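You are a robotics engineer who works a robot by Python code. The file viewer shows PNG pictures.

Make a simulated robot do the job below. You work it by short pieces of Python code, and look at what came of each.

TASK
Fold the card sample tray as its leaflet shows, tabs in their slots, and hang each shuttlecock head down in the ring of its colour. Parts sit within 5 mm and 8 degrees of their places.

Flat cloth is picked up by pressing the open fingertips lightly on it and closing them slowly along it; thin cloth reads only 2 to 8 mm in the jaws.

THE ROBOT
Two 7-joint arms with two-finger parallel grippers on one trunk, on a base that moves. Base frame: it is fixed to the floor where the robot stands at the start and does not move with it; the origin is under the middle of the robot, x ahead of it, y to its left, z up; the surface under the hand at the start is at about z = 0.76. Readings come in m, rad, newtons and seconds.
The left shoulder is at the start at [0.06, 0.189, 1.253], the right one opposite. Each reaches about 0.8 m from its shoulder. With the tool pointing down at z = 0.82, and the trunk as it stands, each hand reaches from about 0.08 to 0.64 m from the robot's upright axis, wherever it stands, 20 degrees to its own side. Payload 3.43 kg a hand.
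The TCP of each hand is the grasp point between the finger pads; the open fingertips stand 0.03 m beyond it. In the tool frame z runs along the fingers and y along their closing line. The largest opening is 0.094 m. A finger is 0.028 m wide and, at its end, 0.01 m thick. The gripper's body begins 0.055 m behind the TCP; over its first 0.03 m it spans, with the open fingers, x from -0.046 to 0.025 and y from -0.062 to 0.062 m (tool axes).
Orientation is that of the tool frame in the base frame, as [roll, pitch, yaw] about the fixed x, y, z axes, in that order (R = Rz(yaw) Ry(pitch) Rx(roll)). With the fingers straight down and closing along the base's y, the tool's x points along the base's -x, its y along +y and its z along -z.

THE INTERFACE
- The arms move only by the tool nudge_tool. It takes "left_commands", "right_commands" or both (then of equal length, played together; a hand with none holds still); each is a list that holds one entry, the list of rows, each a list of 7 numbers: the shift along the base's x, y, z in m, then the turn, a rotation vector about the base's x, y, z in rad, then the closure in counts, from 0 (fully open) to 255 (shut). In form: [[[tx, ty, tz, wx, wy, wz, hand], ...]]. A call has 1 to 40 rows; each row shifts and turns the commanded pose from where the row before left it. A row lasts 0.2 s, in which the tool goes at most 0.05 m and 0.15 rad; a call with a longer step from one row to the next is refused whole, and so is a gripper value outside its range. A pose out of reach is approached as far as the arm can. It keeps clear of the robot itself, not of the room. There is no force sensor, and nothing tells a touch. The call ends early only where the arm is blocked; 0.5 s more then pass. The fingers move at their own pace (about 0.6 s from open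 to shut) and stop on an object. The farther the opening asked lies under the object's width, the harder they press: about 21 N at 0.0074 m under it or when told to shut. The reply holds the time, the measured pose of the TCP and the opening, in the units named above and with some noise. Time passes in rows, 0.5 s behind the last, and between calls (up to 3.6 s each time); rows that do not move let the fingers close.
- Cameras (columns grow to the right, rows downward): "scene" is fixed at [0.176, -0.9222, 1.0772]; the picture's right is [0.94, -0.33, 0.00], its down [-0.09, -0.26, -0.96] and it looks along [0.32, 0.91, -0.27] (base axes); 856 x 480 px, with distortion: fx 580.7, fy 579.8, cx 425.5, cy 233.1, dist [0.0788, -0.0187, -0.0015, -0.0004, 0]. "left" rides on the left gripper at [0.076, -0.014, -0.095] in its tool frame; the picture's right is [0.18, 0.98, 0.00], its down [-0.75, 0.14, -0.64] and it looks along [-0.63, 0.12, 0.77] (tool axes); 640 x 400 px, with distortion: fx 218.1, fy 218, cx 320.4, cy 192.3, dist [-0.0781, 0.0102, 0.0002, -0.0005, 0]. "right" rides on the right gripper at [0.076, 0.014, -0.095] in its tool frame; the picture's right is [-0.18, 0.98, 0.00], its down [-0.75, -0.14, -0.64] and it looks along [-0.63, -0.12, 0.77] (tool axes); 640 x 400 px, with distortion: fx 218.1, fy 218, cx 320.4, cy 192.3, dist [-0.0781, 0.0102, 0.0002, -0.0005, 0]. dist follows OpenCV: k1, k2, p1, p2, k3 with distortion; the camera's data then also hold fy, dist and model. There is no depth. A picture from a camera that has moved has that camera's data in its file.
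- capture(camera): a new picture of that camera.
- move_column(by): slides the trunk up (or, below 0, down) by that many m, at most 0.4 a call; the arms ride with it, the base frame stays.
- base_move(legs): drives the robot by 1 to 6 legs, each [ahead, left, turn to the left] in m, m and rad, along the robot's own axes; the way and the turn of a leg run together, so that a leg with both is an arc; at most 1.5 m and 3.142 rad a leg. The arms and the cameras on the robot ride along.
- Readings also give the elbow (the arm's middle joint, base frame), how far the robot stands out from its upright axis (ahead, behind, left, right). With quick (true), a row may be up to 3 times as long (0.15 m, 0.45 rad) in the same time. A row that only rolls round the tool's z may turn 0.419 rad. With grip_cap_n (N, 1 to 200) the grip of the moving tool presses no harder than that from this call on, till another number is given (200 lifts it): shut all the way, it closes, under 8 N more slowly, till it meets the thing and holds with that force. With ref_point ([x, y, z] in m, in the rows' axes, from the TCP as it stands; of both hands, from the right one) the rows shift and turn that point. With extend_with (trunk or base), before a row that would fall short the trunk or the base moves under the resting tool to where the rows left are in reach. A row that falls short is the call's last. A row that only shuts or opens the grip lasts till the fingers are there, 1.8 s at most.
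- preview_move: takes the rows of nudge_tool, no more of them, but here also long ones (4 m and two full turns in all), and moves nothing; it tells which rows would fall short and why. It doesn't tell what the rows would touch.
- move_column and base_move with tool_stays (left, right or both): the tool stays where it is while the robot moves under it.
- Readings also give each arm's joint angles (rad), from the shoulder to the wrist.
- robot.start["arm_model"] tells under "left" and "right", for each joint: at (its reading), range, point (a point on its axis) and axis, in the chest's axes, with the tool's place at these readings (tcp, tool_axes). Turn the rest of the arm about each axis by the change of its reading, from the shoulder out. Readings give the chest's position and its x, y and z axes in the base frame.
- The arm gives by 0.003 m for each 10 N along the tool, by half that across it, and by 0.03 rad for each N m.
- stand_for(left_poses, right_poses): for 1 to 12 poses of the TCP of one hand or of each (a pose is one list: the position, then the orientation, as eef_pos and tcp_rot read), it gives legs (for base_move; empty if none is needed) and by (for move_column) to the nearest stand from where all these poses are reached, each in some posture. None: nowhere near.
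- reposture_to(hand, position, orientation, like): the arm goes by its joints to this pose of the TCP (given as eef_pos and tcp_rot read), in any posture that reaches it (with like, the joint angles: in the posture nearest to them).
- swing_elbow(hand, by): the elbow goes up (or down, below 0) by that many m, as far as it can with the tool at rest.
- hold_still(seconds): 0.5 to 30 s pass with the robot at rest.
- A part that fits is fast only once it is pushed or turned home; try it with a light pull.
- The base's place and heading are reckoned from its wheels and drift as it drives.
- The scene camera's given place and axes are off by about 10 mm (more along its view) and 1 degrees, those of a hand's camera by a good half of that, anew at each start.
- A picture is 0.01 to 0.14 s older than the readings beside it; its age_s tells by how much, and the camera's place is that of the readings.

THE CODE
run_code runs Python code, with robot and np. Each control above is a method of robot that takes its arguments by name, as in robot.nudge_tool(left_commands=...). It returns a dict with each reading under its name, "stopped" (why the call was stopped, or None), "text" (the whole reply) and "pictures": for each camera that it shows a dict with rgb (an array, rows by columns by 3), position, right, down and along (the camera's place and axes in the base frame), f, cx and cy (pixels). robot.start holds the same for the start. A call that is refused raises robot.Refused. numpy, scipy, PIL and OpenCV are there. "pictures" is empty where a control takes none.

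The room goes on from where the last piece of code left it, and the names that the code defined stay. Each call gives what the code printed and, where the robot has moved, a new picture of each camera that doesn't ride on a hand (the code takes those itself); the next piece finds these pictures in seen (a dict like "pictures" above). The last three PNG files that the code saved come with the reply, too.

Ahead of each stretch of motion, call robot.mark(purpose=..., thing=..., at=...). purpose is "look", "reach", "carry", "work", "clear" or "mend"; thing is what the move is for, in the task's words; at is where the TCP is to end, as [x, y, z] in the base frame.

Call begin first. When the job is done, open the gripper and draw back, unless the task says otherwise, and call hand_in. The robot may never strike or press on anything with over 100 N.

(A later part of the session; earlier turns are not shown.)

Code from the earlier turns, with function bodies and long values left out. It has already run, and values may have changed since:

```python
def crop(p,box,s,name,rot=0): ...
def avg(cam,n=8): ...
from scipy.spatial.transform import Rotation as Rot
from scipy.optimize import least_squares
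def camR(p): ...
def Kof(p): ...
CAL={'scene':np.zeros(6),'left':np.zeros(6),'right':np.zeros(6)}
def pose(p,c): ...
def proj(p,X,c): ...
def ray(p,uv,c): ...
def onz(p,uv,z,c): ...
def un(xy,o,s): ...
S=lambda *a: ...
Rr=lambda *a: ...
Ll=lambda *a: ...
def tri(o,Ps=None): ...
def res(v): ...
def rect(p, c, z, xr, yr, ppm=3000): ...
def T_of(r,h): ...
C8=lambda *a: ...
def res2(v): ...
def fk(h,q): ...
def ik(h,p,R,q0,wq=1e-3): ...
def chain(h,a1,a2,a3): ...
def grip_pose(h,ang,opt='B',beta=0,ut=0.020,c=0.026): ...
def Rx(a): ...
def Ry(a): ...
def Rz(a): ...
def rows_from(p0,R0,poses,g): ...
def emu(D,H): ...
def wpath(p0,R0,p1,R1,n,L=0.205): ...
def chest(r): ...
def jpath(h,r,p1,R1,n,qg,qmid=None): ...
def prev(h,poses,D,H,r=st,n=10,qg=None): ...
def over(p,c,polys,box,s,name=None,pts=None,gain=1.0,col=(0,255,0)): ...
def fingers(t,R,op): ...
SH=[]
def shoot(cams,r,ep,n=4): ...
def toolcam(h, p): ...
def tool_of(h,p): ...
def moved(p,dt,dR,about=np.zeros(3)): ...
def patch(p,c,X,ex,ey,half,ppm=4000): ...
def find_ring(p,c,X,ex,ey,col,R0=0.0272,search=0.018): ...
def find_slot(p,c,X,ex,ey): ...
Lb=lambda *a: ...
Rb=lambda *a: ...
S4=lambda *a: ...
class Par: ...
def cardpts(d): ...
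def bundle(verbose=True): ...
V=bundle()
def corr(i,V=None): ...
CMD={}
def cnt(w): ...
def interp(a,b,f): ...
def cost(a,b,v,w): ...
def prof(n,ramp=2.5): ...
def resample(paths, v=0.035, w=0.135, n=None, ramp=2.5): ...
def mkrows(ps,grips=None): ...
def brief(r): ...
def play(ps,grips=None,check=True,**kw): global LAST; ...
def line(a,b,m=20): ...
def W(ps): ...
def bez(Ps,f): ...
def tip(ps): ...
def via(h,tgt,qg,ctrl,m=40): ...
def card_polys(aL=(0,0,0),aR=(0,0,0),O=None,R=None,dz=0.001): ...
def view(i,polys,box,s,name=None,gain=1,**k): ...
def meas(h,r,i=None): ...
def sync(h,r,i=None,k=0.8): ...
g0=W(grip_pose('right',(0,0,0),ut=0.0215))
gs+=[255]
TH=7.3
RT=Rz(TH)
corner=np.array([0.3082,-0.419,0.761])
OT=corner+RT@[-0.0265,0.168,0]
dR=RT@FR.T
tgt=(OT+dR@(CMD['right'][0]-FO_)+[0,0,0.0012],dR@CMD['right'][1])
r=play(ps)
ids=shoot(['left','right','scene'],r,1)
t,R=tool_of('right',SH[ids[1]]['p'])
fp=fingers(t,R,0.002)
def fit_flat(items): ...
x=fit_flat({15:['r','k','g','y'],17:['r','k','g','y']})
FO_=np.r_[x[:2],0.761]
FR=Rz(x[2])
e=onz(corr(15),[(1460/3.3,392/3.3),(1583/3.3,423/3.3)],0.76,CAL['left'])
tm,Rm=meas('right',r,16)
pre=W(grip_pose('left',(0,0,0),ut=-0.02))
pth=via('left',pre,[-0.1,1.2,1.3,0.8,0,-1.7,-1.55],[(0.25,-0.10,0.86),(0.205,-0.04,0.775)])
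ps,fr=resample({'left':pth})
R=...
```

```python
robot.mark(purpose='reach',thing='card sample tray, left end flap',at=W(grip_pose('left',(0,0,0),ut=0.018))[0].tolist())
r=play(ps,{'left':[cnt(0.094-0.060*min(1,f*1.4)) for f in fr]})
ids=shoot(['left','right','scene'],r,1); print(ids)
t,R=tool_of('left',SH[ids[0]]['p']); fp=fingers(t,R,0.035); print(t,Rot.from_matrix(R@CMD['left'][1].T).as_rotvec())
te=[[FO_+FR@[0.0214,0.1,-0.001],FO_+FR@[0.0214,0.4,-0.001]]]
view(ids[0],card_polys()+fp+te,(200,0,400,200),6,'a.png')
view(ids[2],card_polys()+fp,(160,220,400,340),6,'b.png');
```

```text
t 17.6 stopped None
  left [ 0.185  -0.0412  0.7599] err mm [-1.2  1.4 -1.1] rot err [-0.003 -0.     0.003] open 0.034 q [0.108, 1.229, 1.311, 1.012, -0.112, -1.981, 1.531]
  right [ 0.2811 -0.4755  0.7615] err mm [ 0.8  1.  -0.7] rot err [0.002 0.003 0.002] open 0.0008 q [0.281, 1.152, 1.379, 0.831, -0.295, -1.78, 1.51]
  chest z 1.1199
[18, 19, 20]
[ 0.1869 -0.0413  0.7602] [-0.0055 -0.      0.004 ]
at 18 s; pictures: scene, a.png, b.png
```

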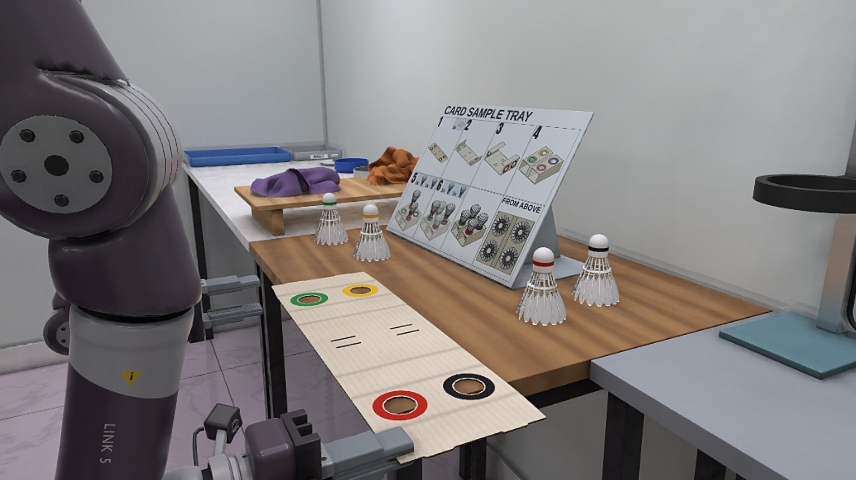

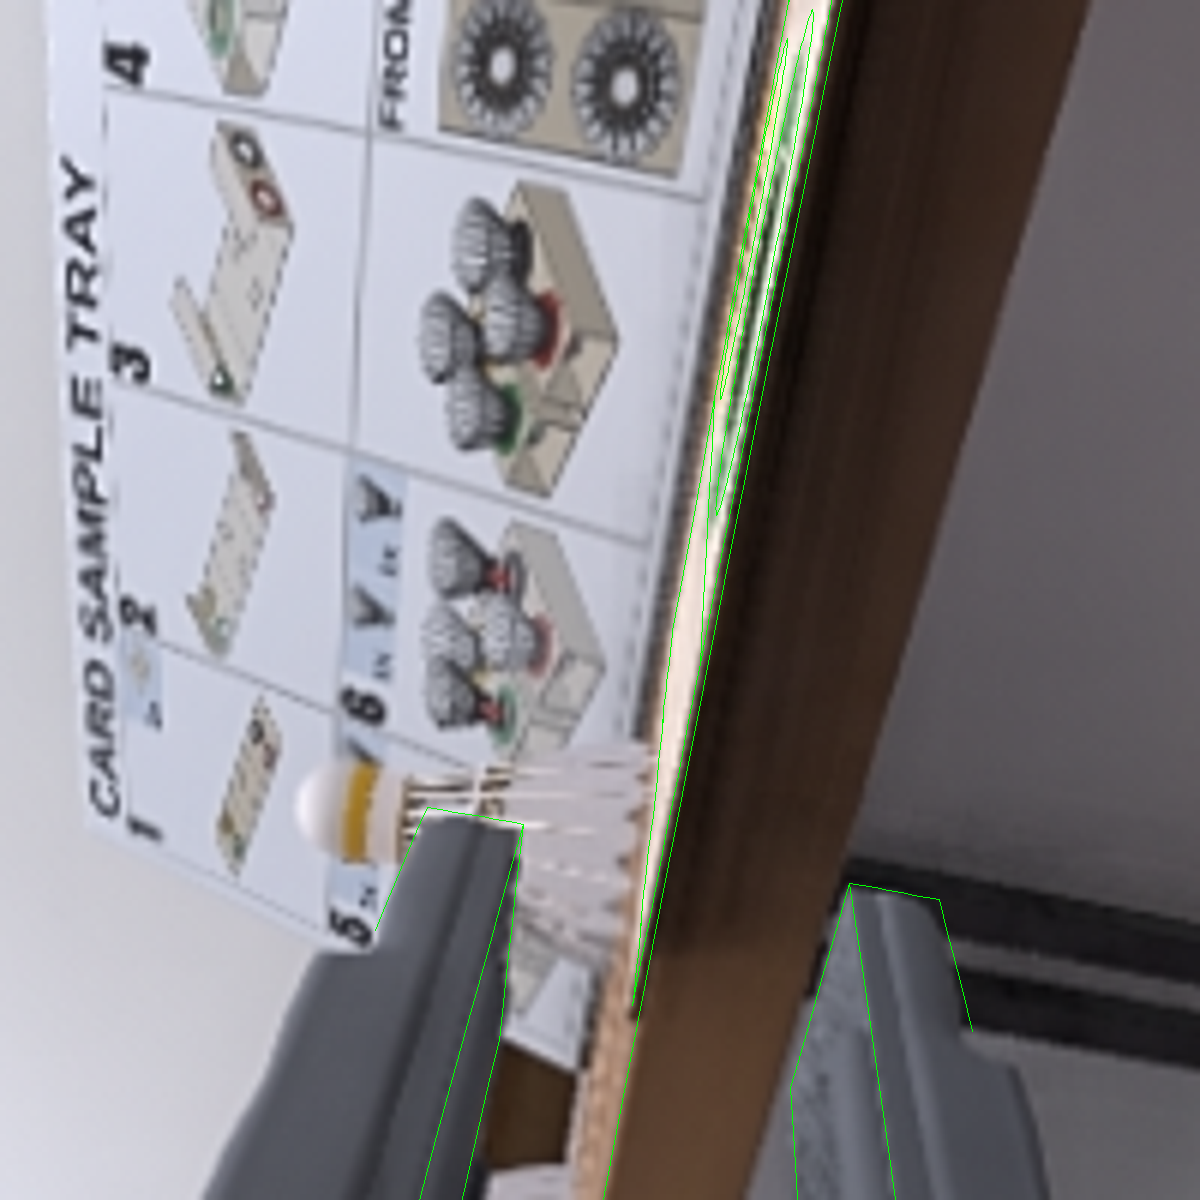

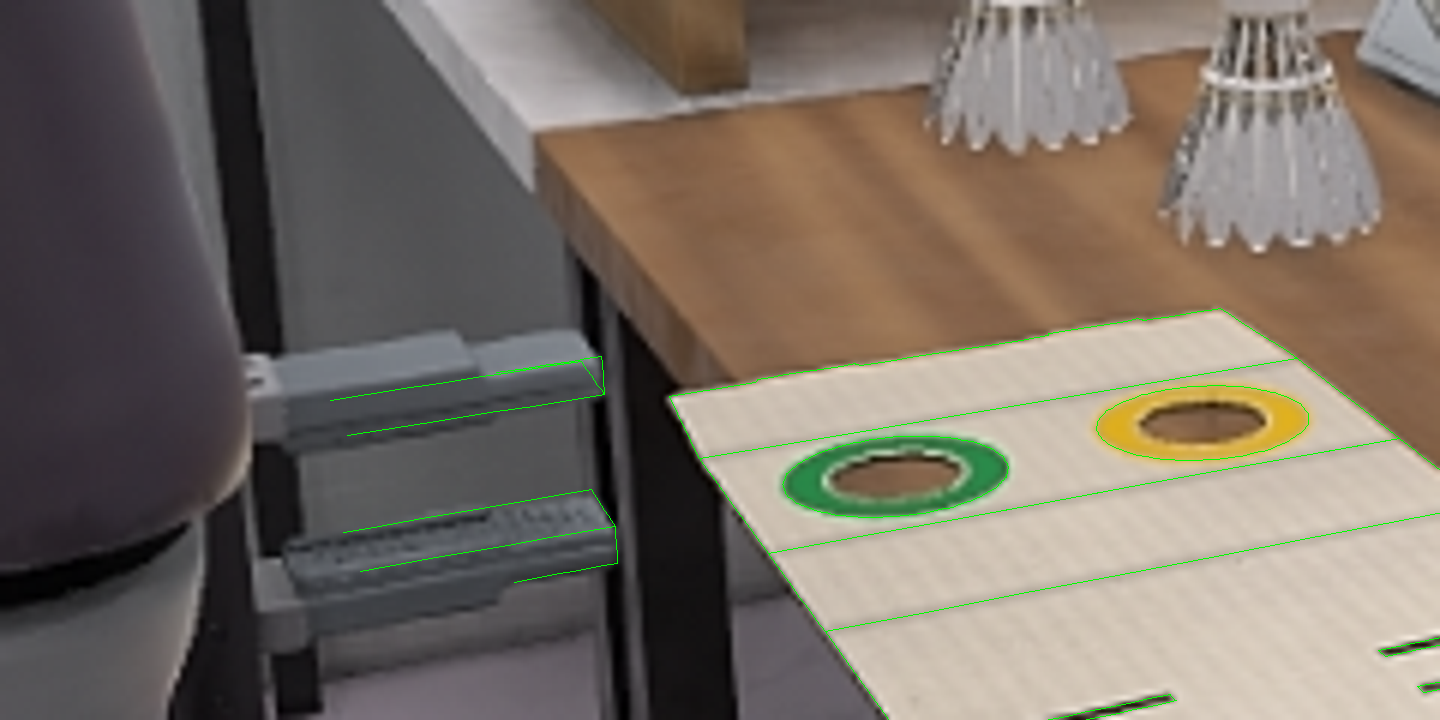

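```python
sync('left',r,18)
g0=W(grip_pose('left',(0,0,0),ut=0.0185)); g0=(g0[0]+[0,0,0.0003],g0[1])
ps,fr=resample({'left':line(CMD['left'],g0)},v=0.016,ramp=1.5)
gs=[cnt(0.034-0.014*f) for f in fr]
ps['left']+= [g0]; gs+=[255]
r=play(ps,{'left':gs})
ids=shoot(['left','right','scene'],r,1); print(ids)
fp=[]
for h,i in zip(('left','right'),ids):
    t,R=meas(h,r,i); fp+=fingers(t,R,0.002); print(h,FR.T@(t-FO_),Rot.from_matrix(FR.T@R@grip_pose(h,(0,0,0))[1].T).as_rotvec())
print(fit_flat({ids[2]:['r','k','g','y']}))
view(ids[0],card_polys()+fp,(240,0,400,260),4,'a.png')
view(ids[2],card_polys()+fp,(160,220,400,340),6,'b.png');
```

```text
t 20.1 stopped None
  left [ 0.2248 -0.0381  0.7612] err mm [ 0.4 -0.3 -0.1] rot err [0.002 0.002 0.005] open 0.0011 q [0.075, 1.197, 1.332, 0.88, -0.07, -1.838, 1.552]
  right [ 0.281  -0.4758  0.7616] err mm [ 0.7  0.7 -0.6] rot err [0.002 0.003 0.002] open 0.0008 q [0.283, 1.173, 1.37, 0.817, -0.297, -1.778, 1.51]
  chest z 1.1234
[21, 22, 23]
left [-0.0108  0.2203 -0.0002] [0.0007 0.0019 0.0047]
right [-0.01   -0.2207  0.0009] [0.0027 0.0029 0.0041]
23 [ 0.2632 -0.2562  7.2091] 1.1500346771792653
[ 0.2632 -0.2562  7.2091]
at 20 s; pictures: scene, a.png, b.png
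```

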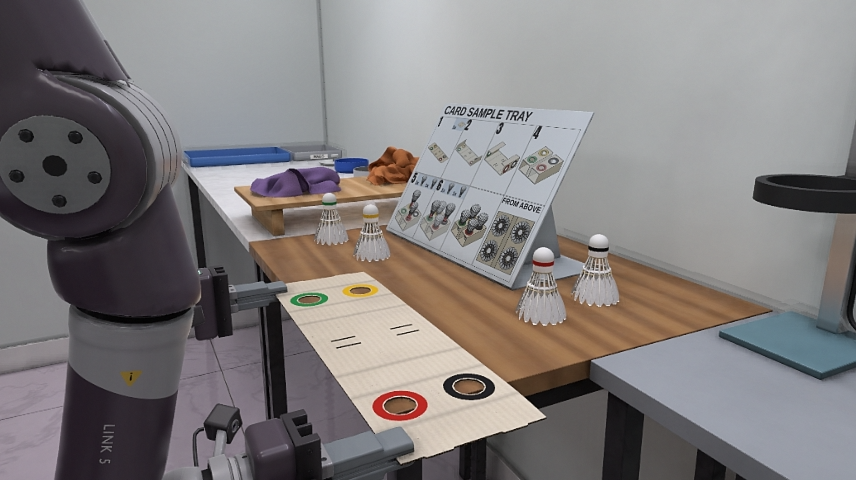

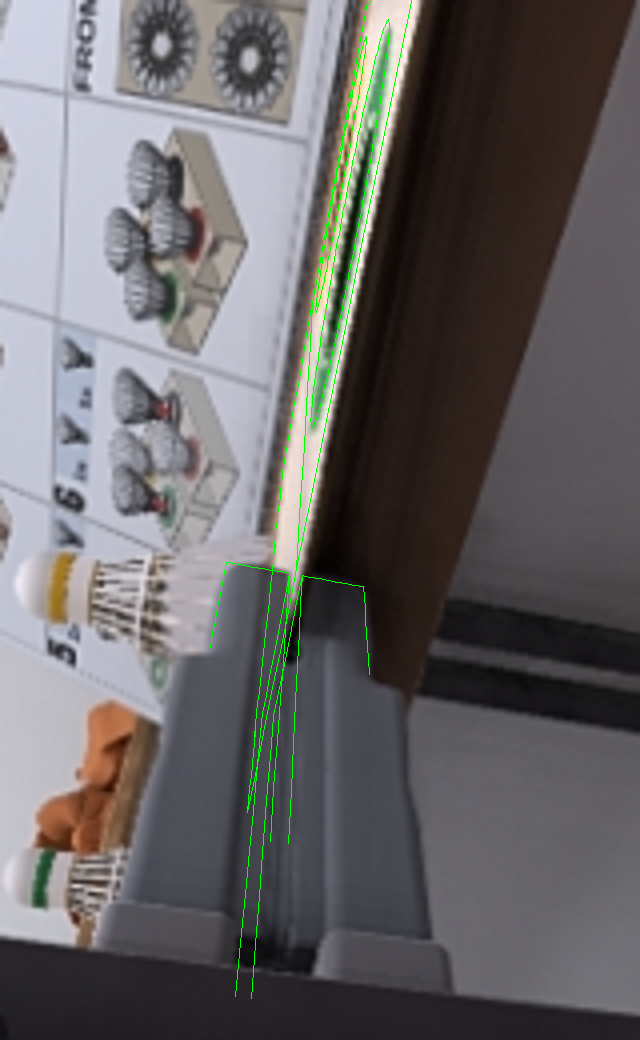

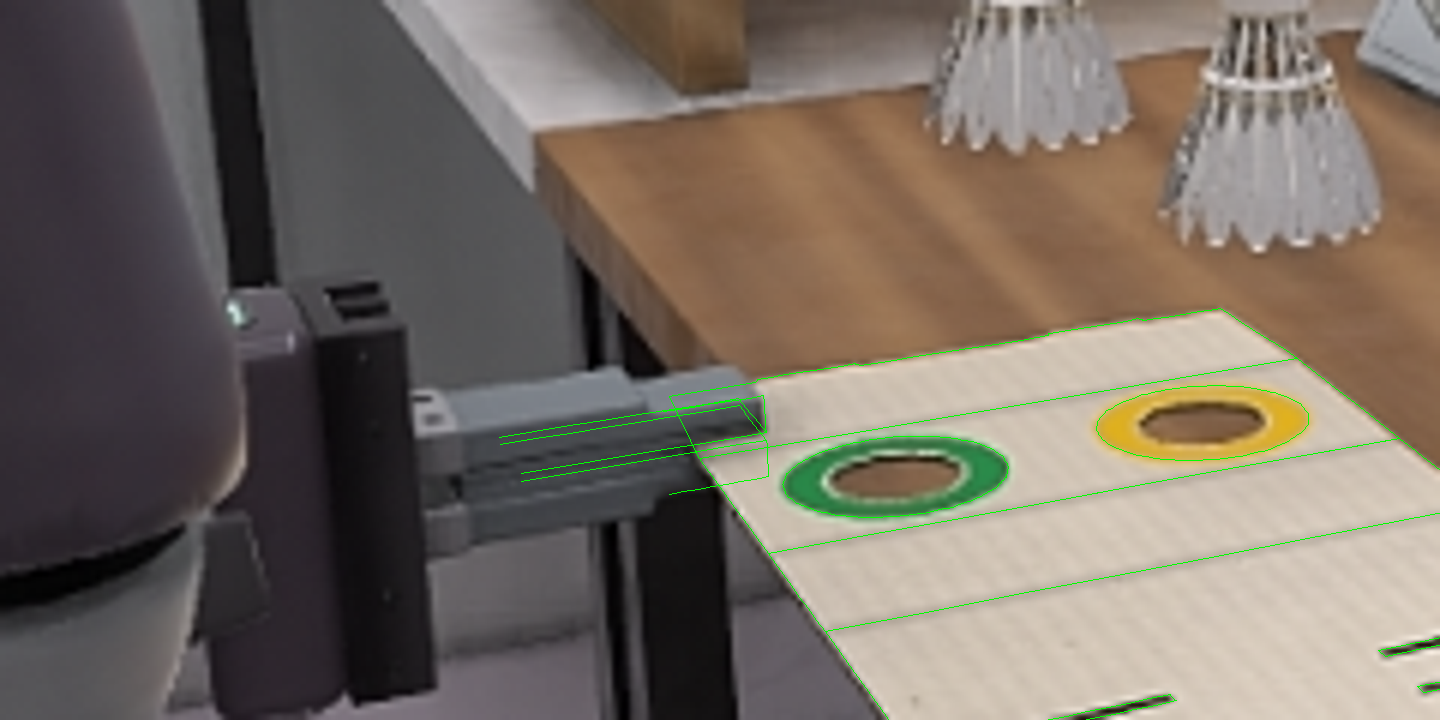

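```python
FO_=np.array([0.2632,-0.2562,0.761]); FR=Rz(7.2)
GP={'left':dict(c=0.025,ut=0.019),'right':dict(c=0.0253,ut=0.0197)}
ANG={'left':(0,0,0),'right':(0,0,0)}
def gp(h,a): return W(grip_pose(h,a,**GP[h]))
def dense(keys,m=12,smooth=3):
    K=np.array(keys,float); A=np.vstack([np.linspace(K[i],K[i+1],m,endpoint=False) for i in range(len(K)-1)]+[K[-1:]])
    for i in range(smooth): A[1:-1]=0.25*A[:-2]+0.5*A[1:-1]+0.25*A[2:]
    return A
def foldpath(h,keys,**k):
    A=dense([ANG[h]]+list(keys),**k); ps=[gp(h,a) for a in A]
    dp=CMD[h][0]-ps[0][0]; dr=Rot.from_matrix(CMD[h][1]@ps[0][1].T).as_rotvec()
    for i in range(len(ps)):
        f=max(0,1-i/12); ps[i]=(ps[i][0]+f*dp,Rot.from_rotvec(f*dr).as_matrix()@ps[i][1])
    return ps
keys=[(0,2,30),(0,3,75),(0,4,118)]
ps,fr=resample({h:foldpath(h,keys) for h in ('left','right')},v=0.02,w=0.13); print(len(fr))
robot.mark(purpose='work',thing='card sample tray, end flaps',at=ps['right'][-1][0].tolist())
r=play(ps)
for h in ANG: ANG[h]=keys[-1]
ids=shoot(['left','right','scene'],r,1); print(ids)
def show(ids,box=(200,200,600,480),s=4):
    pl=card_polys(ANG['left'],ANG['right'])
    view(ids[0],pl,(0,0,640,400),2.4,'a.png'); view(ids[1],pl,(0,0,640,400),2.4,'b.png'); view(ids[2],pl,box,s,'c.png')
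show(ids)
```

```text
19
t 24.6 stopped None
  left [ 0.2282 -0.0752  0.7886] err mm [-1.3  1.7  1.7] rot err [ 0.01   0.001 -0.001] open 0.0011 q [-0.138, 1.058, 1.375, 0.986, 0.147, -1.848, -0.529]
  right [ 0.2757 -0.4361  0.7866] err mm [-0.1  1.9 -0.6] rot err [-0.005 -0.002 -0.003] open 0.0008 q [0.063, 1.023, 1.466, 0.887, -0.066, -1.806, -0.579]
  chest z 1.1231
[24, 25, 26]
at 25 s; pictures: scene, a.png, b.png, c.png
```

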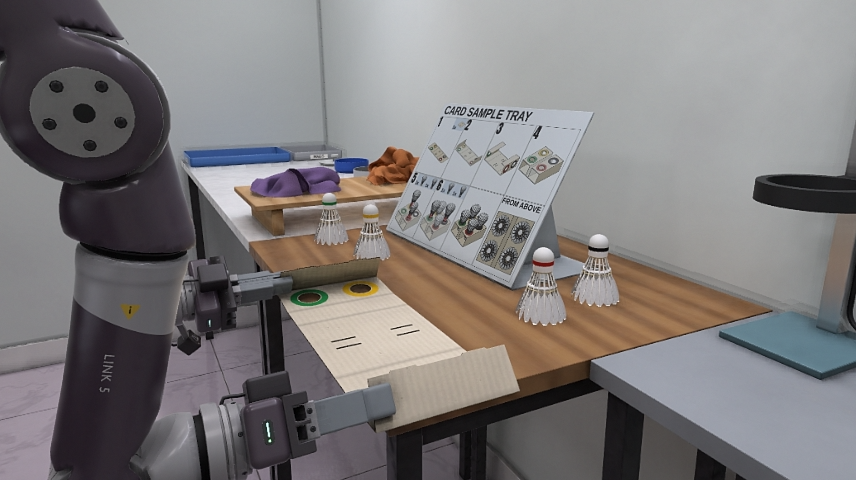

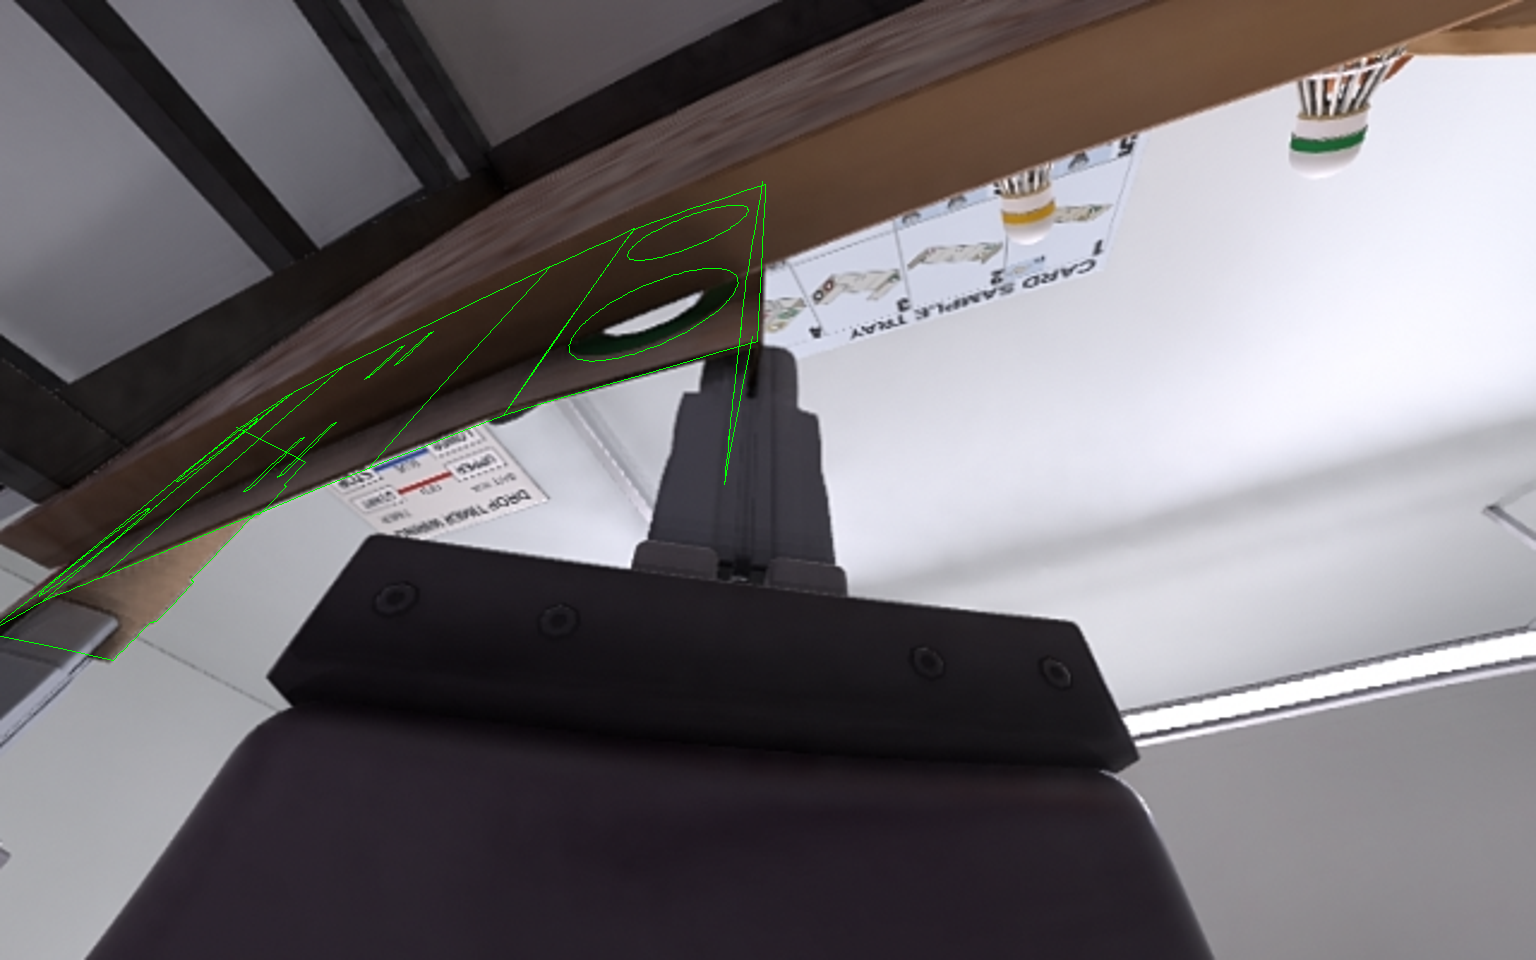

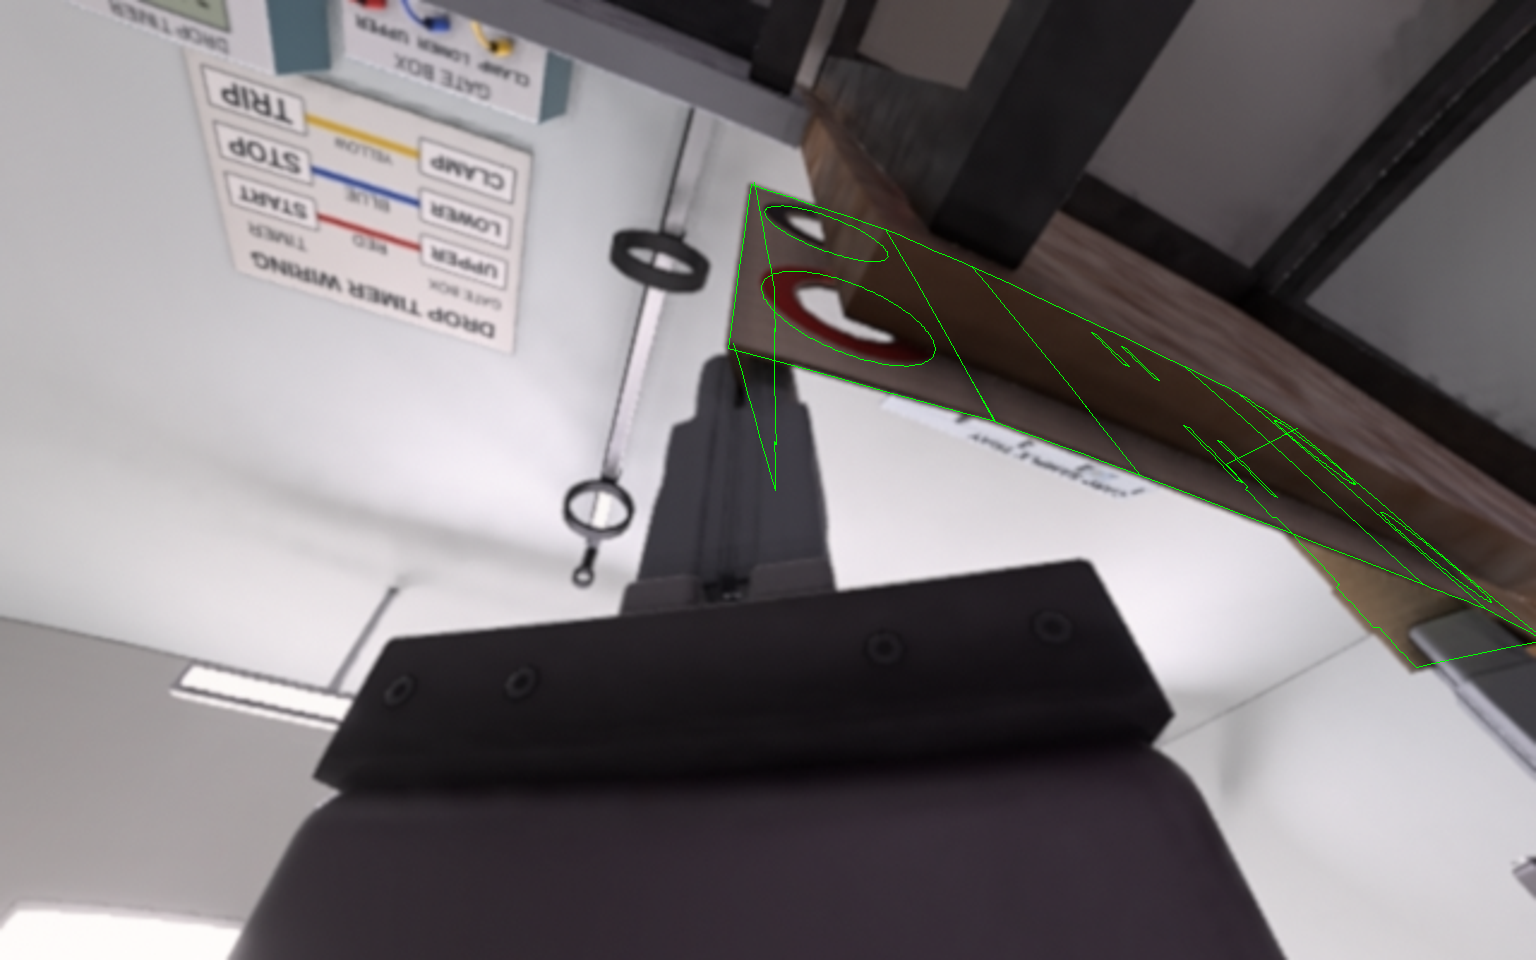

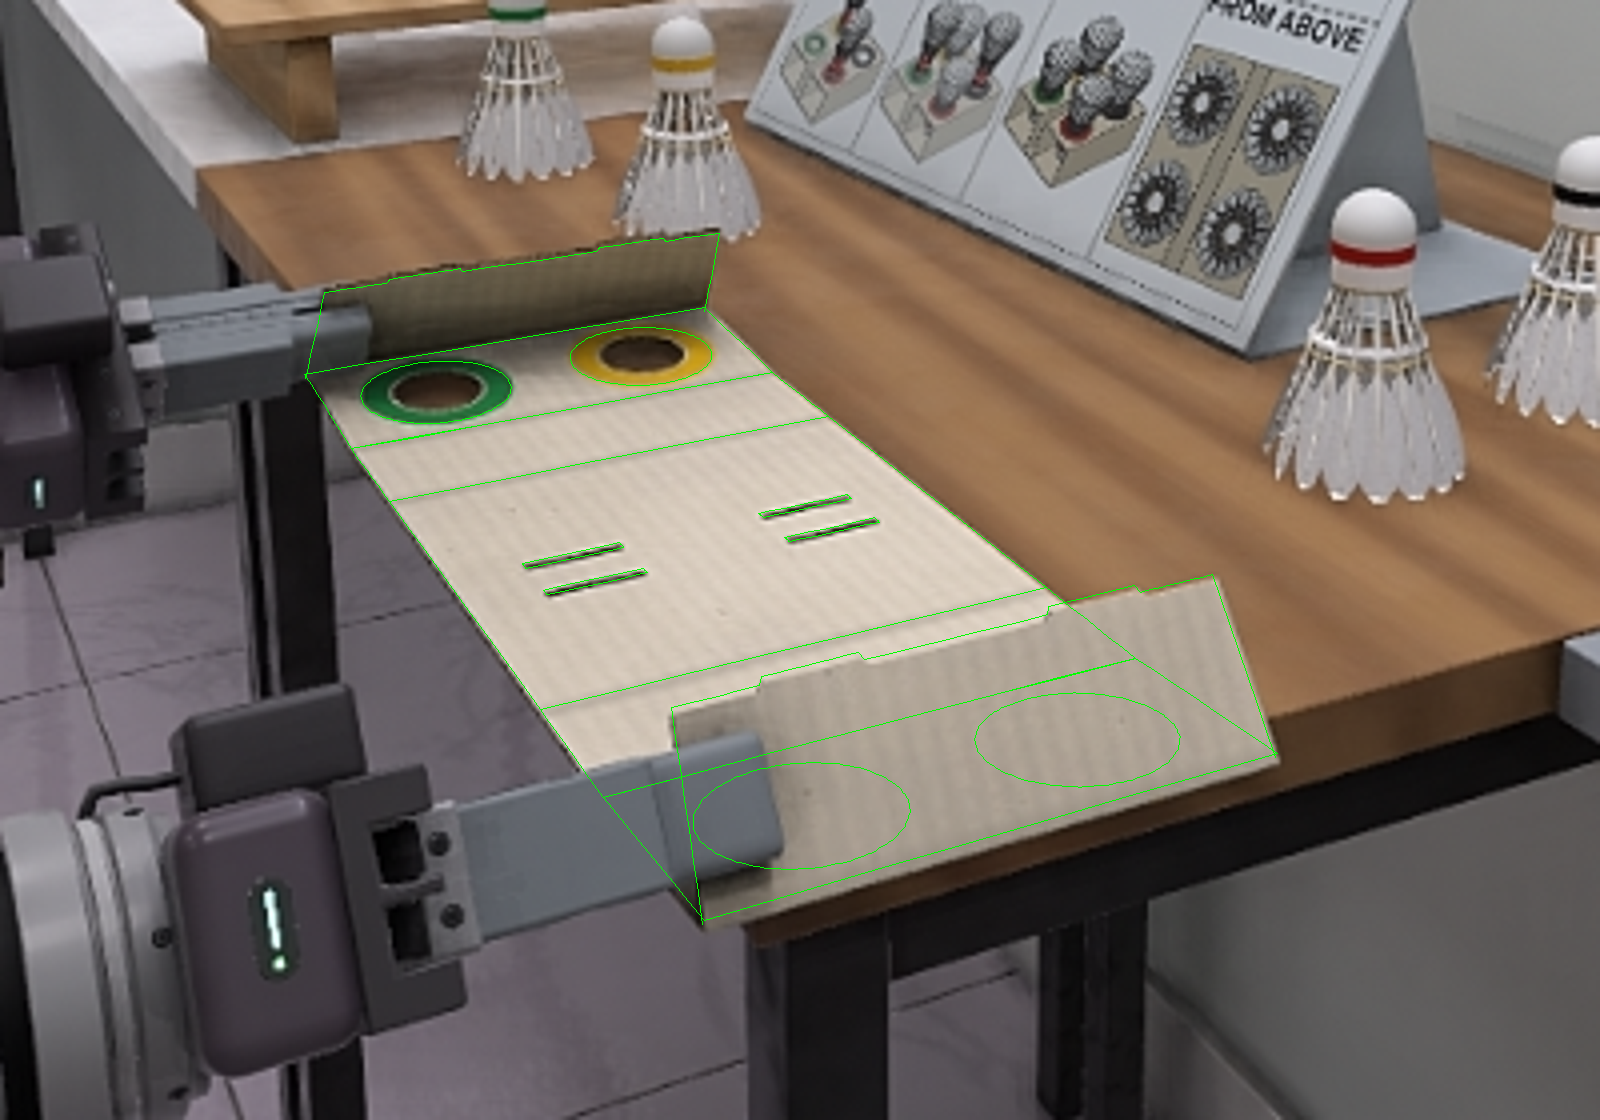

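```python
keys=[(2,28,108),(3,60,97),(3,90,88),(2,118,80)]
ps,fr=resample({h:foldpath(h,keys) for h in ('left','right')},v=0.016,w=0.12); print(len(fr))
print(robot.preview_move(**mkrows(ps))['text'])
robot.mark(purpose='work',thing='card sample tray, ring panels',at=ps['right'][-1][0].tolist())
r=play(ps)
for h in ANG: ANG[h]=keys[-1]
ids=shoot(['left','right','scene'],r,1); print(ids)
show(ids)
```

```text
14
every row is in reach
t 27.8 stopped None
  left [ 0.2417 -0.1883  0.8132] err mm [-1.8 -0.3  0.2] rot err [ 0.002 -0.002  0.014] open 0.0011 q [-0.682, 0.995, 1.26, 1.065, 0.709, -1.709, -1.806]
  right [ 0.2609 -0.3262  0.8128] err mm [-0.8  0.6 -0.1] rot err [-0.001 -0.004 -0.006] open 0.0008 q [-0.529, 0.953, 1.36, 1.033, 0.541, -1.749, -1.819]
  chest z 1.1259
[27, 28, 29]
at 28 s; pictures: scene, a.png, b.png, c.png
```

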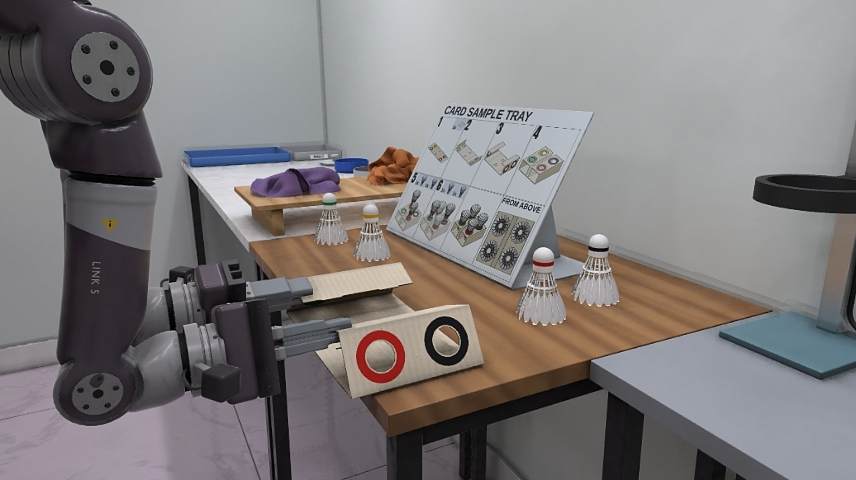

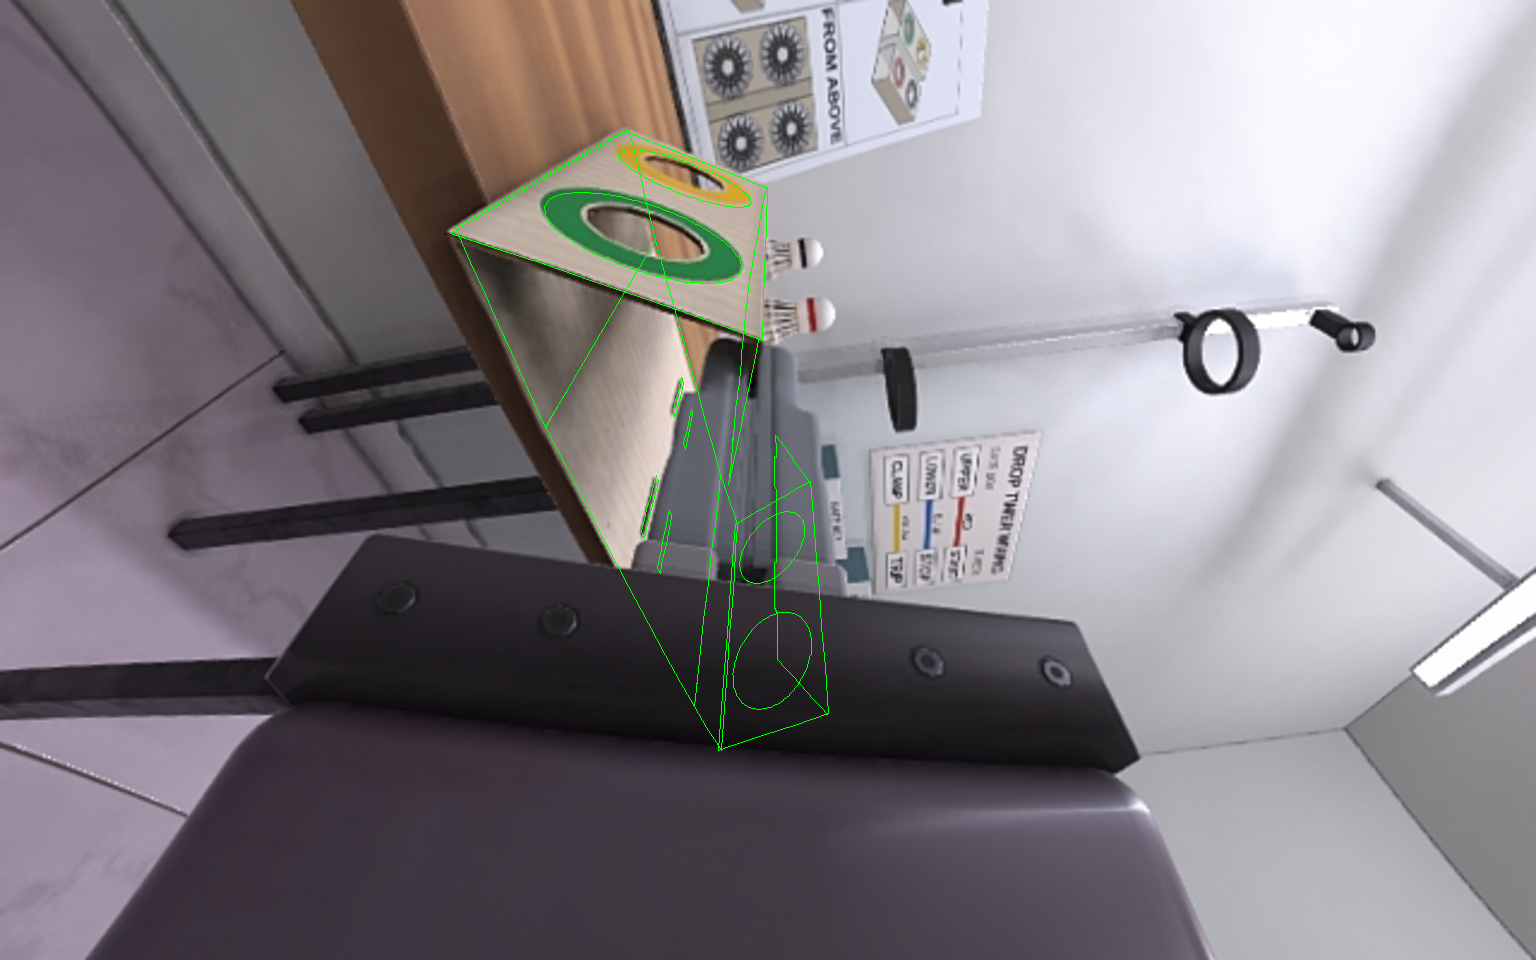

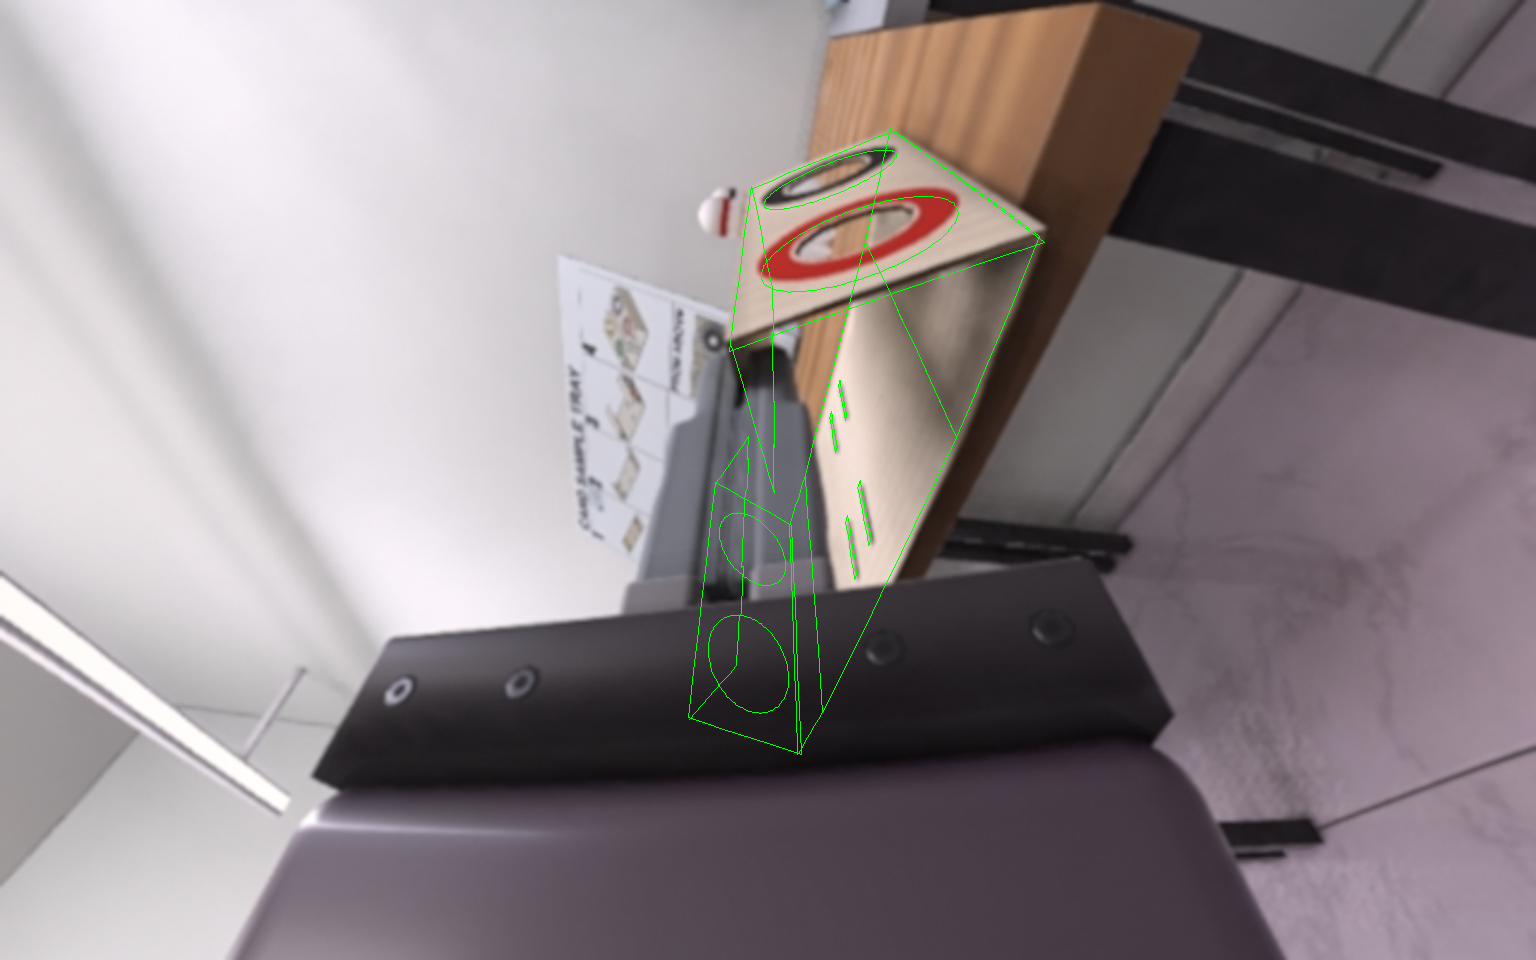

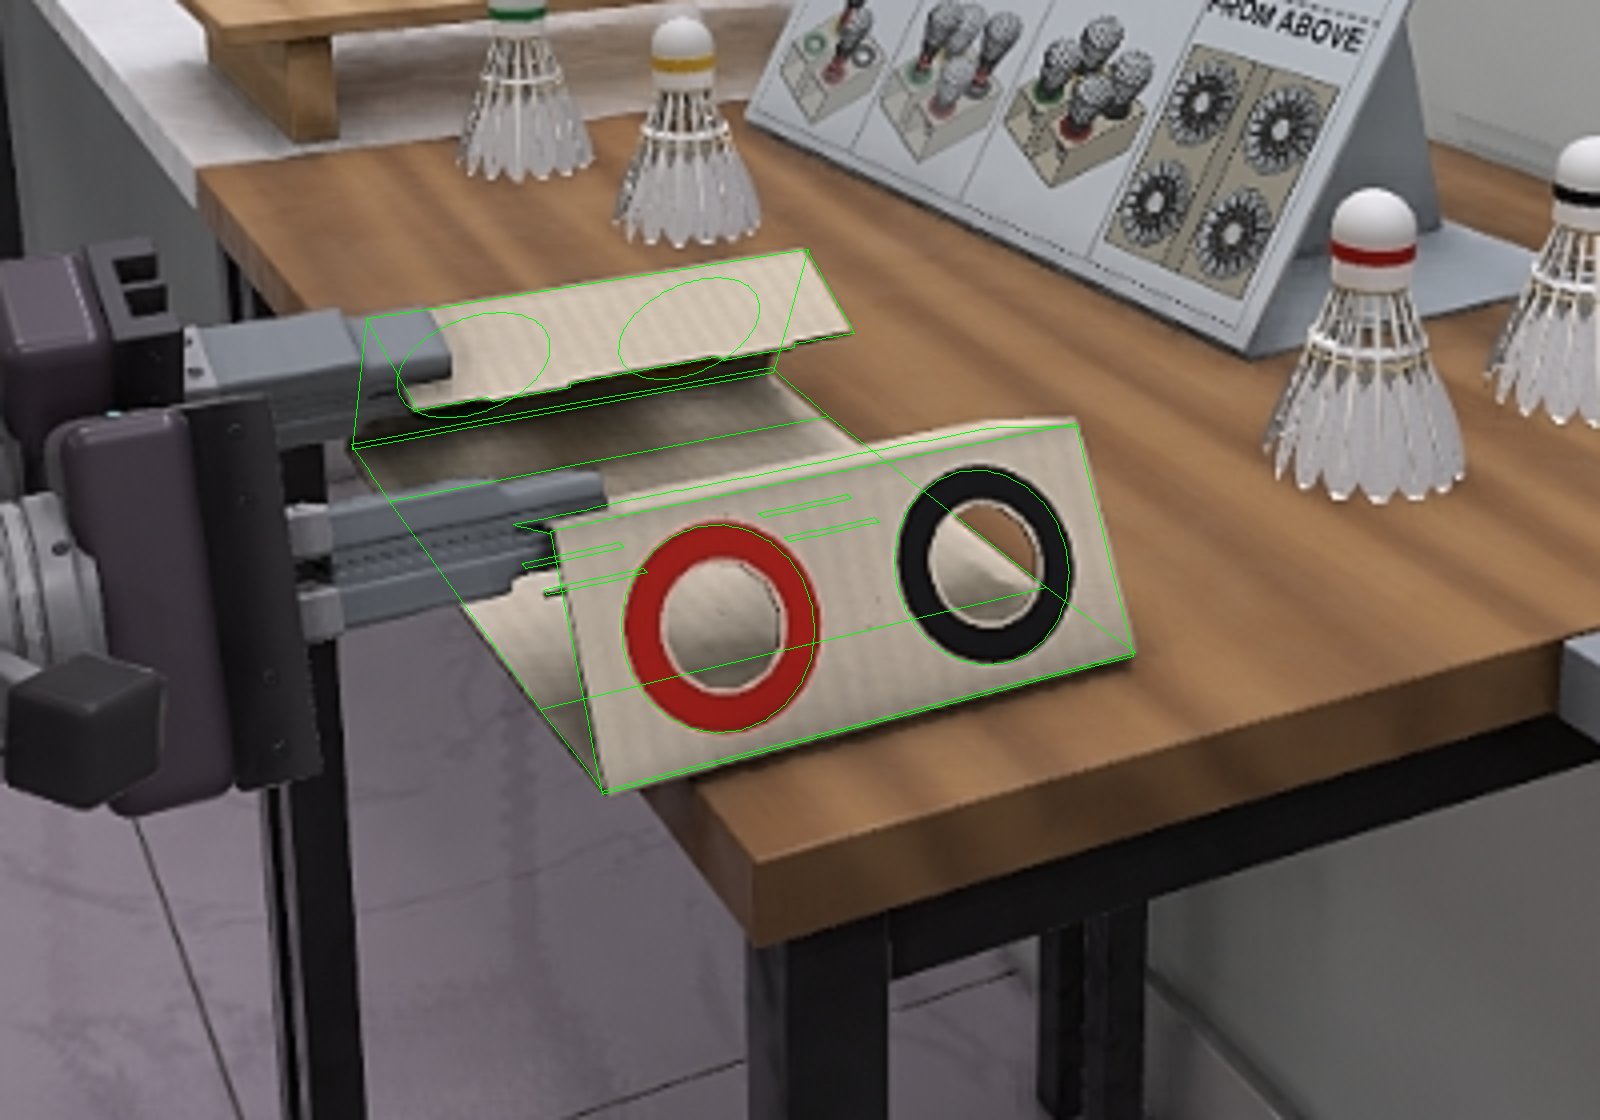

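```python
keys=[(1,90,90)]
ps,fr=resample({h:foldpath(h,keys) for h in ('left','right')},v=0.014,w=0.12,ramp=1.5); print(len(fr))
r=play(ps)
for h in ANG: ANG[h]=keys[-1]
robot.mark(purpose='clear',thing='card sample tray, left end flap',at=CMD['left'][0].tolist())
r=play({'left':[CMD['left']]*2},{'left':[cnt(0.02),cnt(0.05)]})
ids=shoot(['left','right','scene'],r,1); print(ids)
show(ids)
```

```text
4
t 29.1 stopped None
  left [ 0.2383 -0.1569  0.8306] err mm [-1.3  0.1  1.3] rot err [ 0.002 -0.001 -0.007] open 0.0011 q [-0.546, 0.881, 1.353, 1.131, 0.555, -1.763, -1.475]
  right [ 0.2652 -0.3551  0.8293] err mm [-0.5  2.7 -0. ] rot err [ 0.001 -0.001  0.005] open 0.0008 q [-0.384, 0.843, 1.435, 1.098, 0.384, -1.791, -1.503]
  chest z 1.1259
t 30.0 stopped None
  left [ 0.2381 -0.1565  0.8302] err mm [-1.5  0.5  0.9] rot err [ 0.002  0.002 -0.   ] open 0.0503 q [-0.55, 0.881, 1.351, 1.129, 0.565, -1.759, -1.471]
  right [ 0.2653 -0.3563  0.8309] err mm [-0.4  1.5  1.6] rot err [ 0.     0.    -0.002] open 0.0008 q [-0.389, 0.841, 1.433, 1.1, 0.396, -1.787, -1.501]
  chest z 1.1259
[30, 31, 32]
at 30 s; pictures: scene, a.png, b.png, c.png
```

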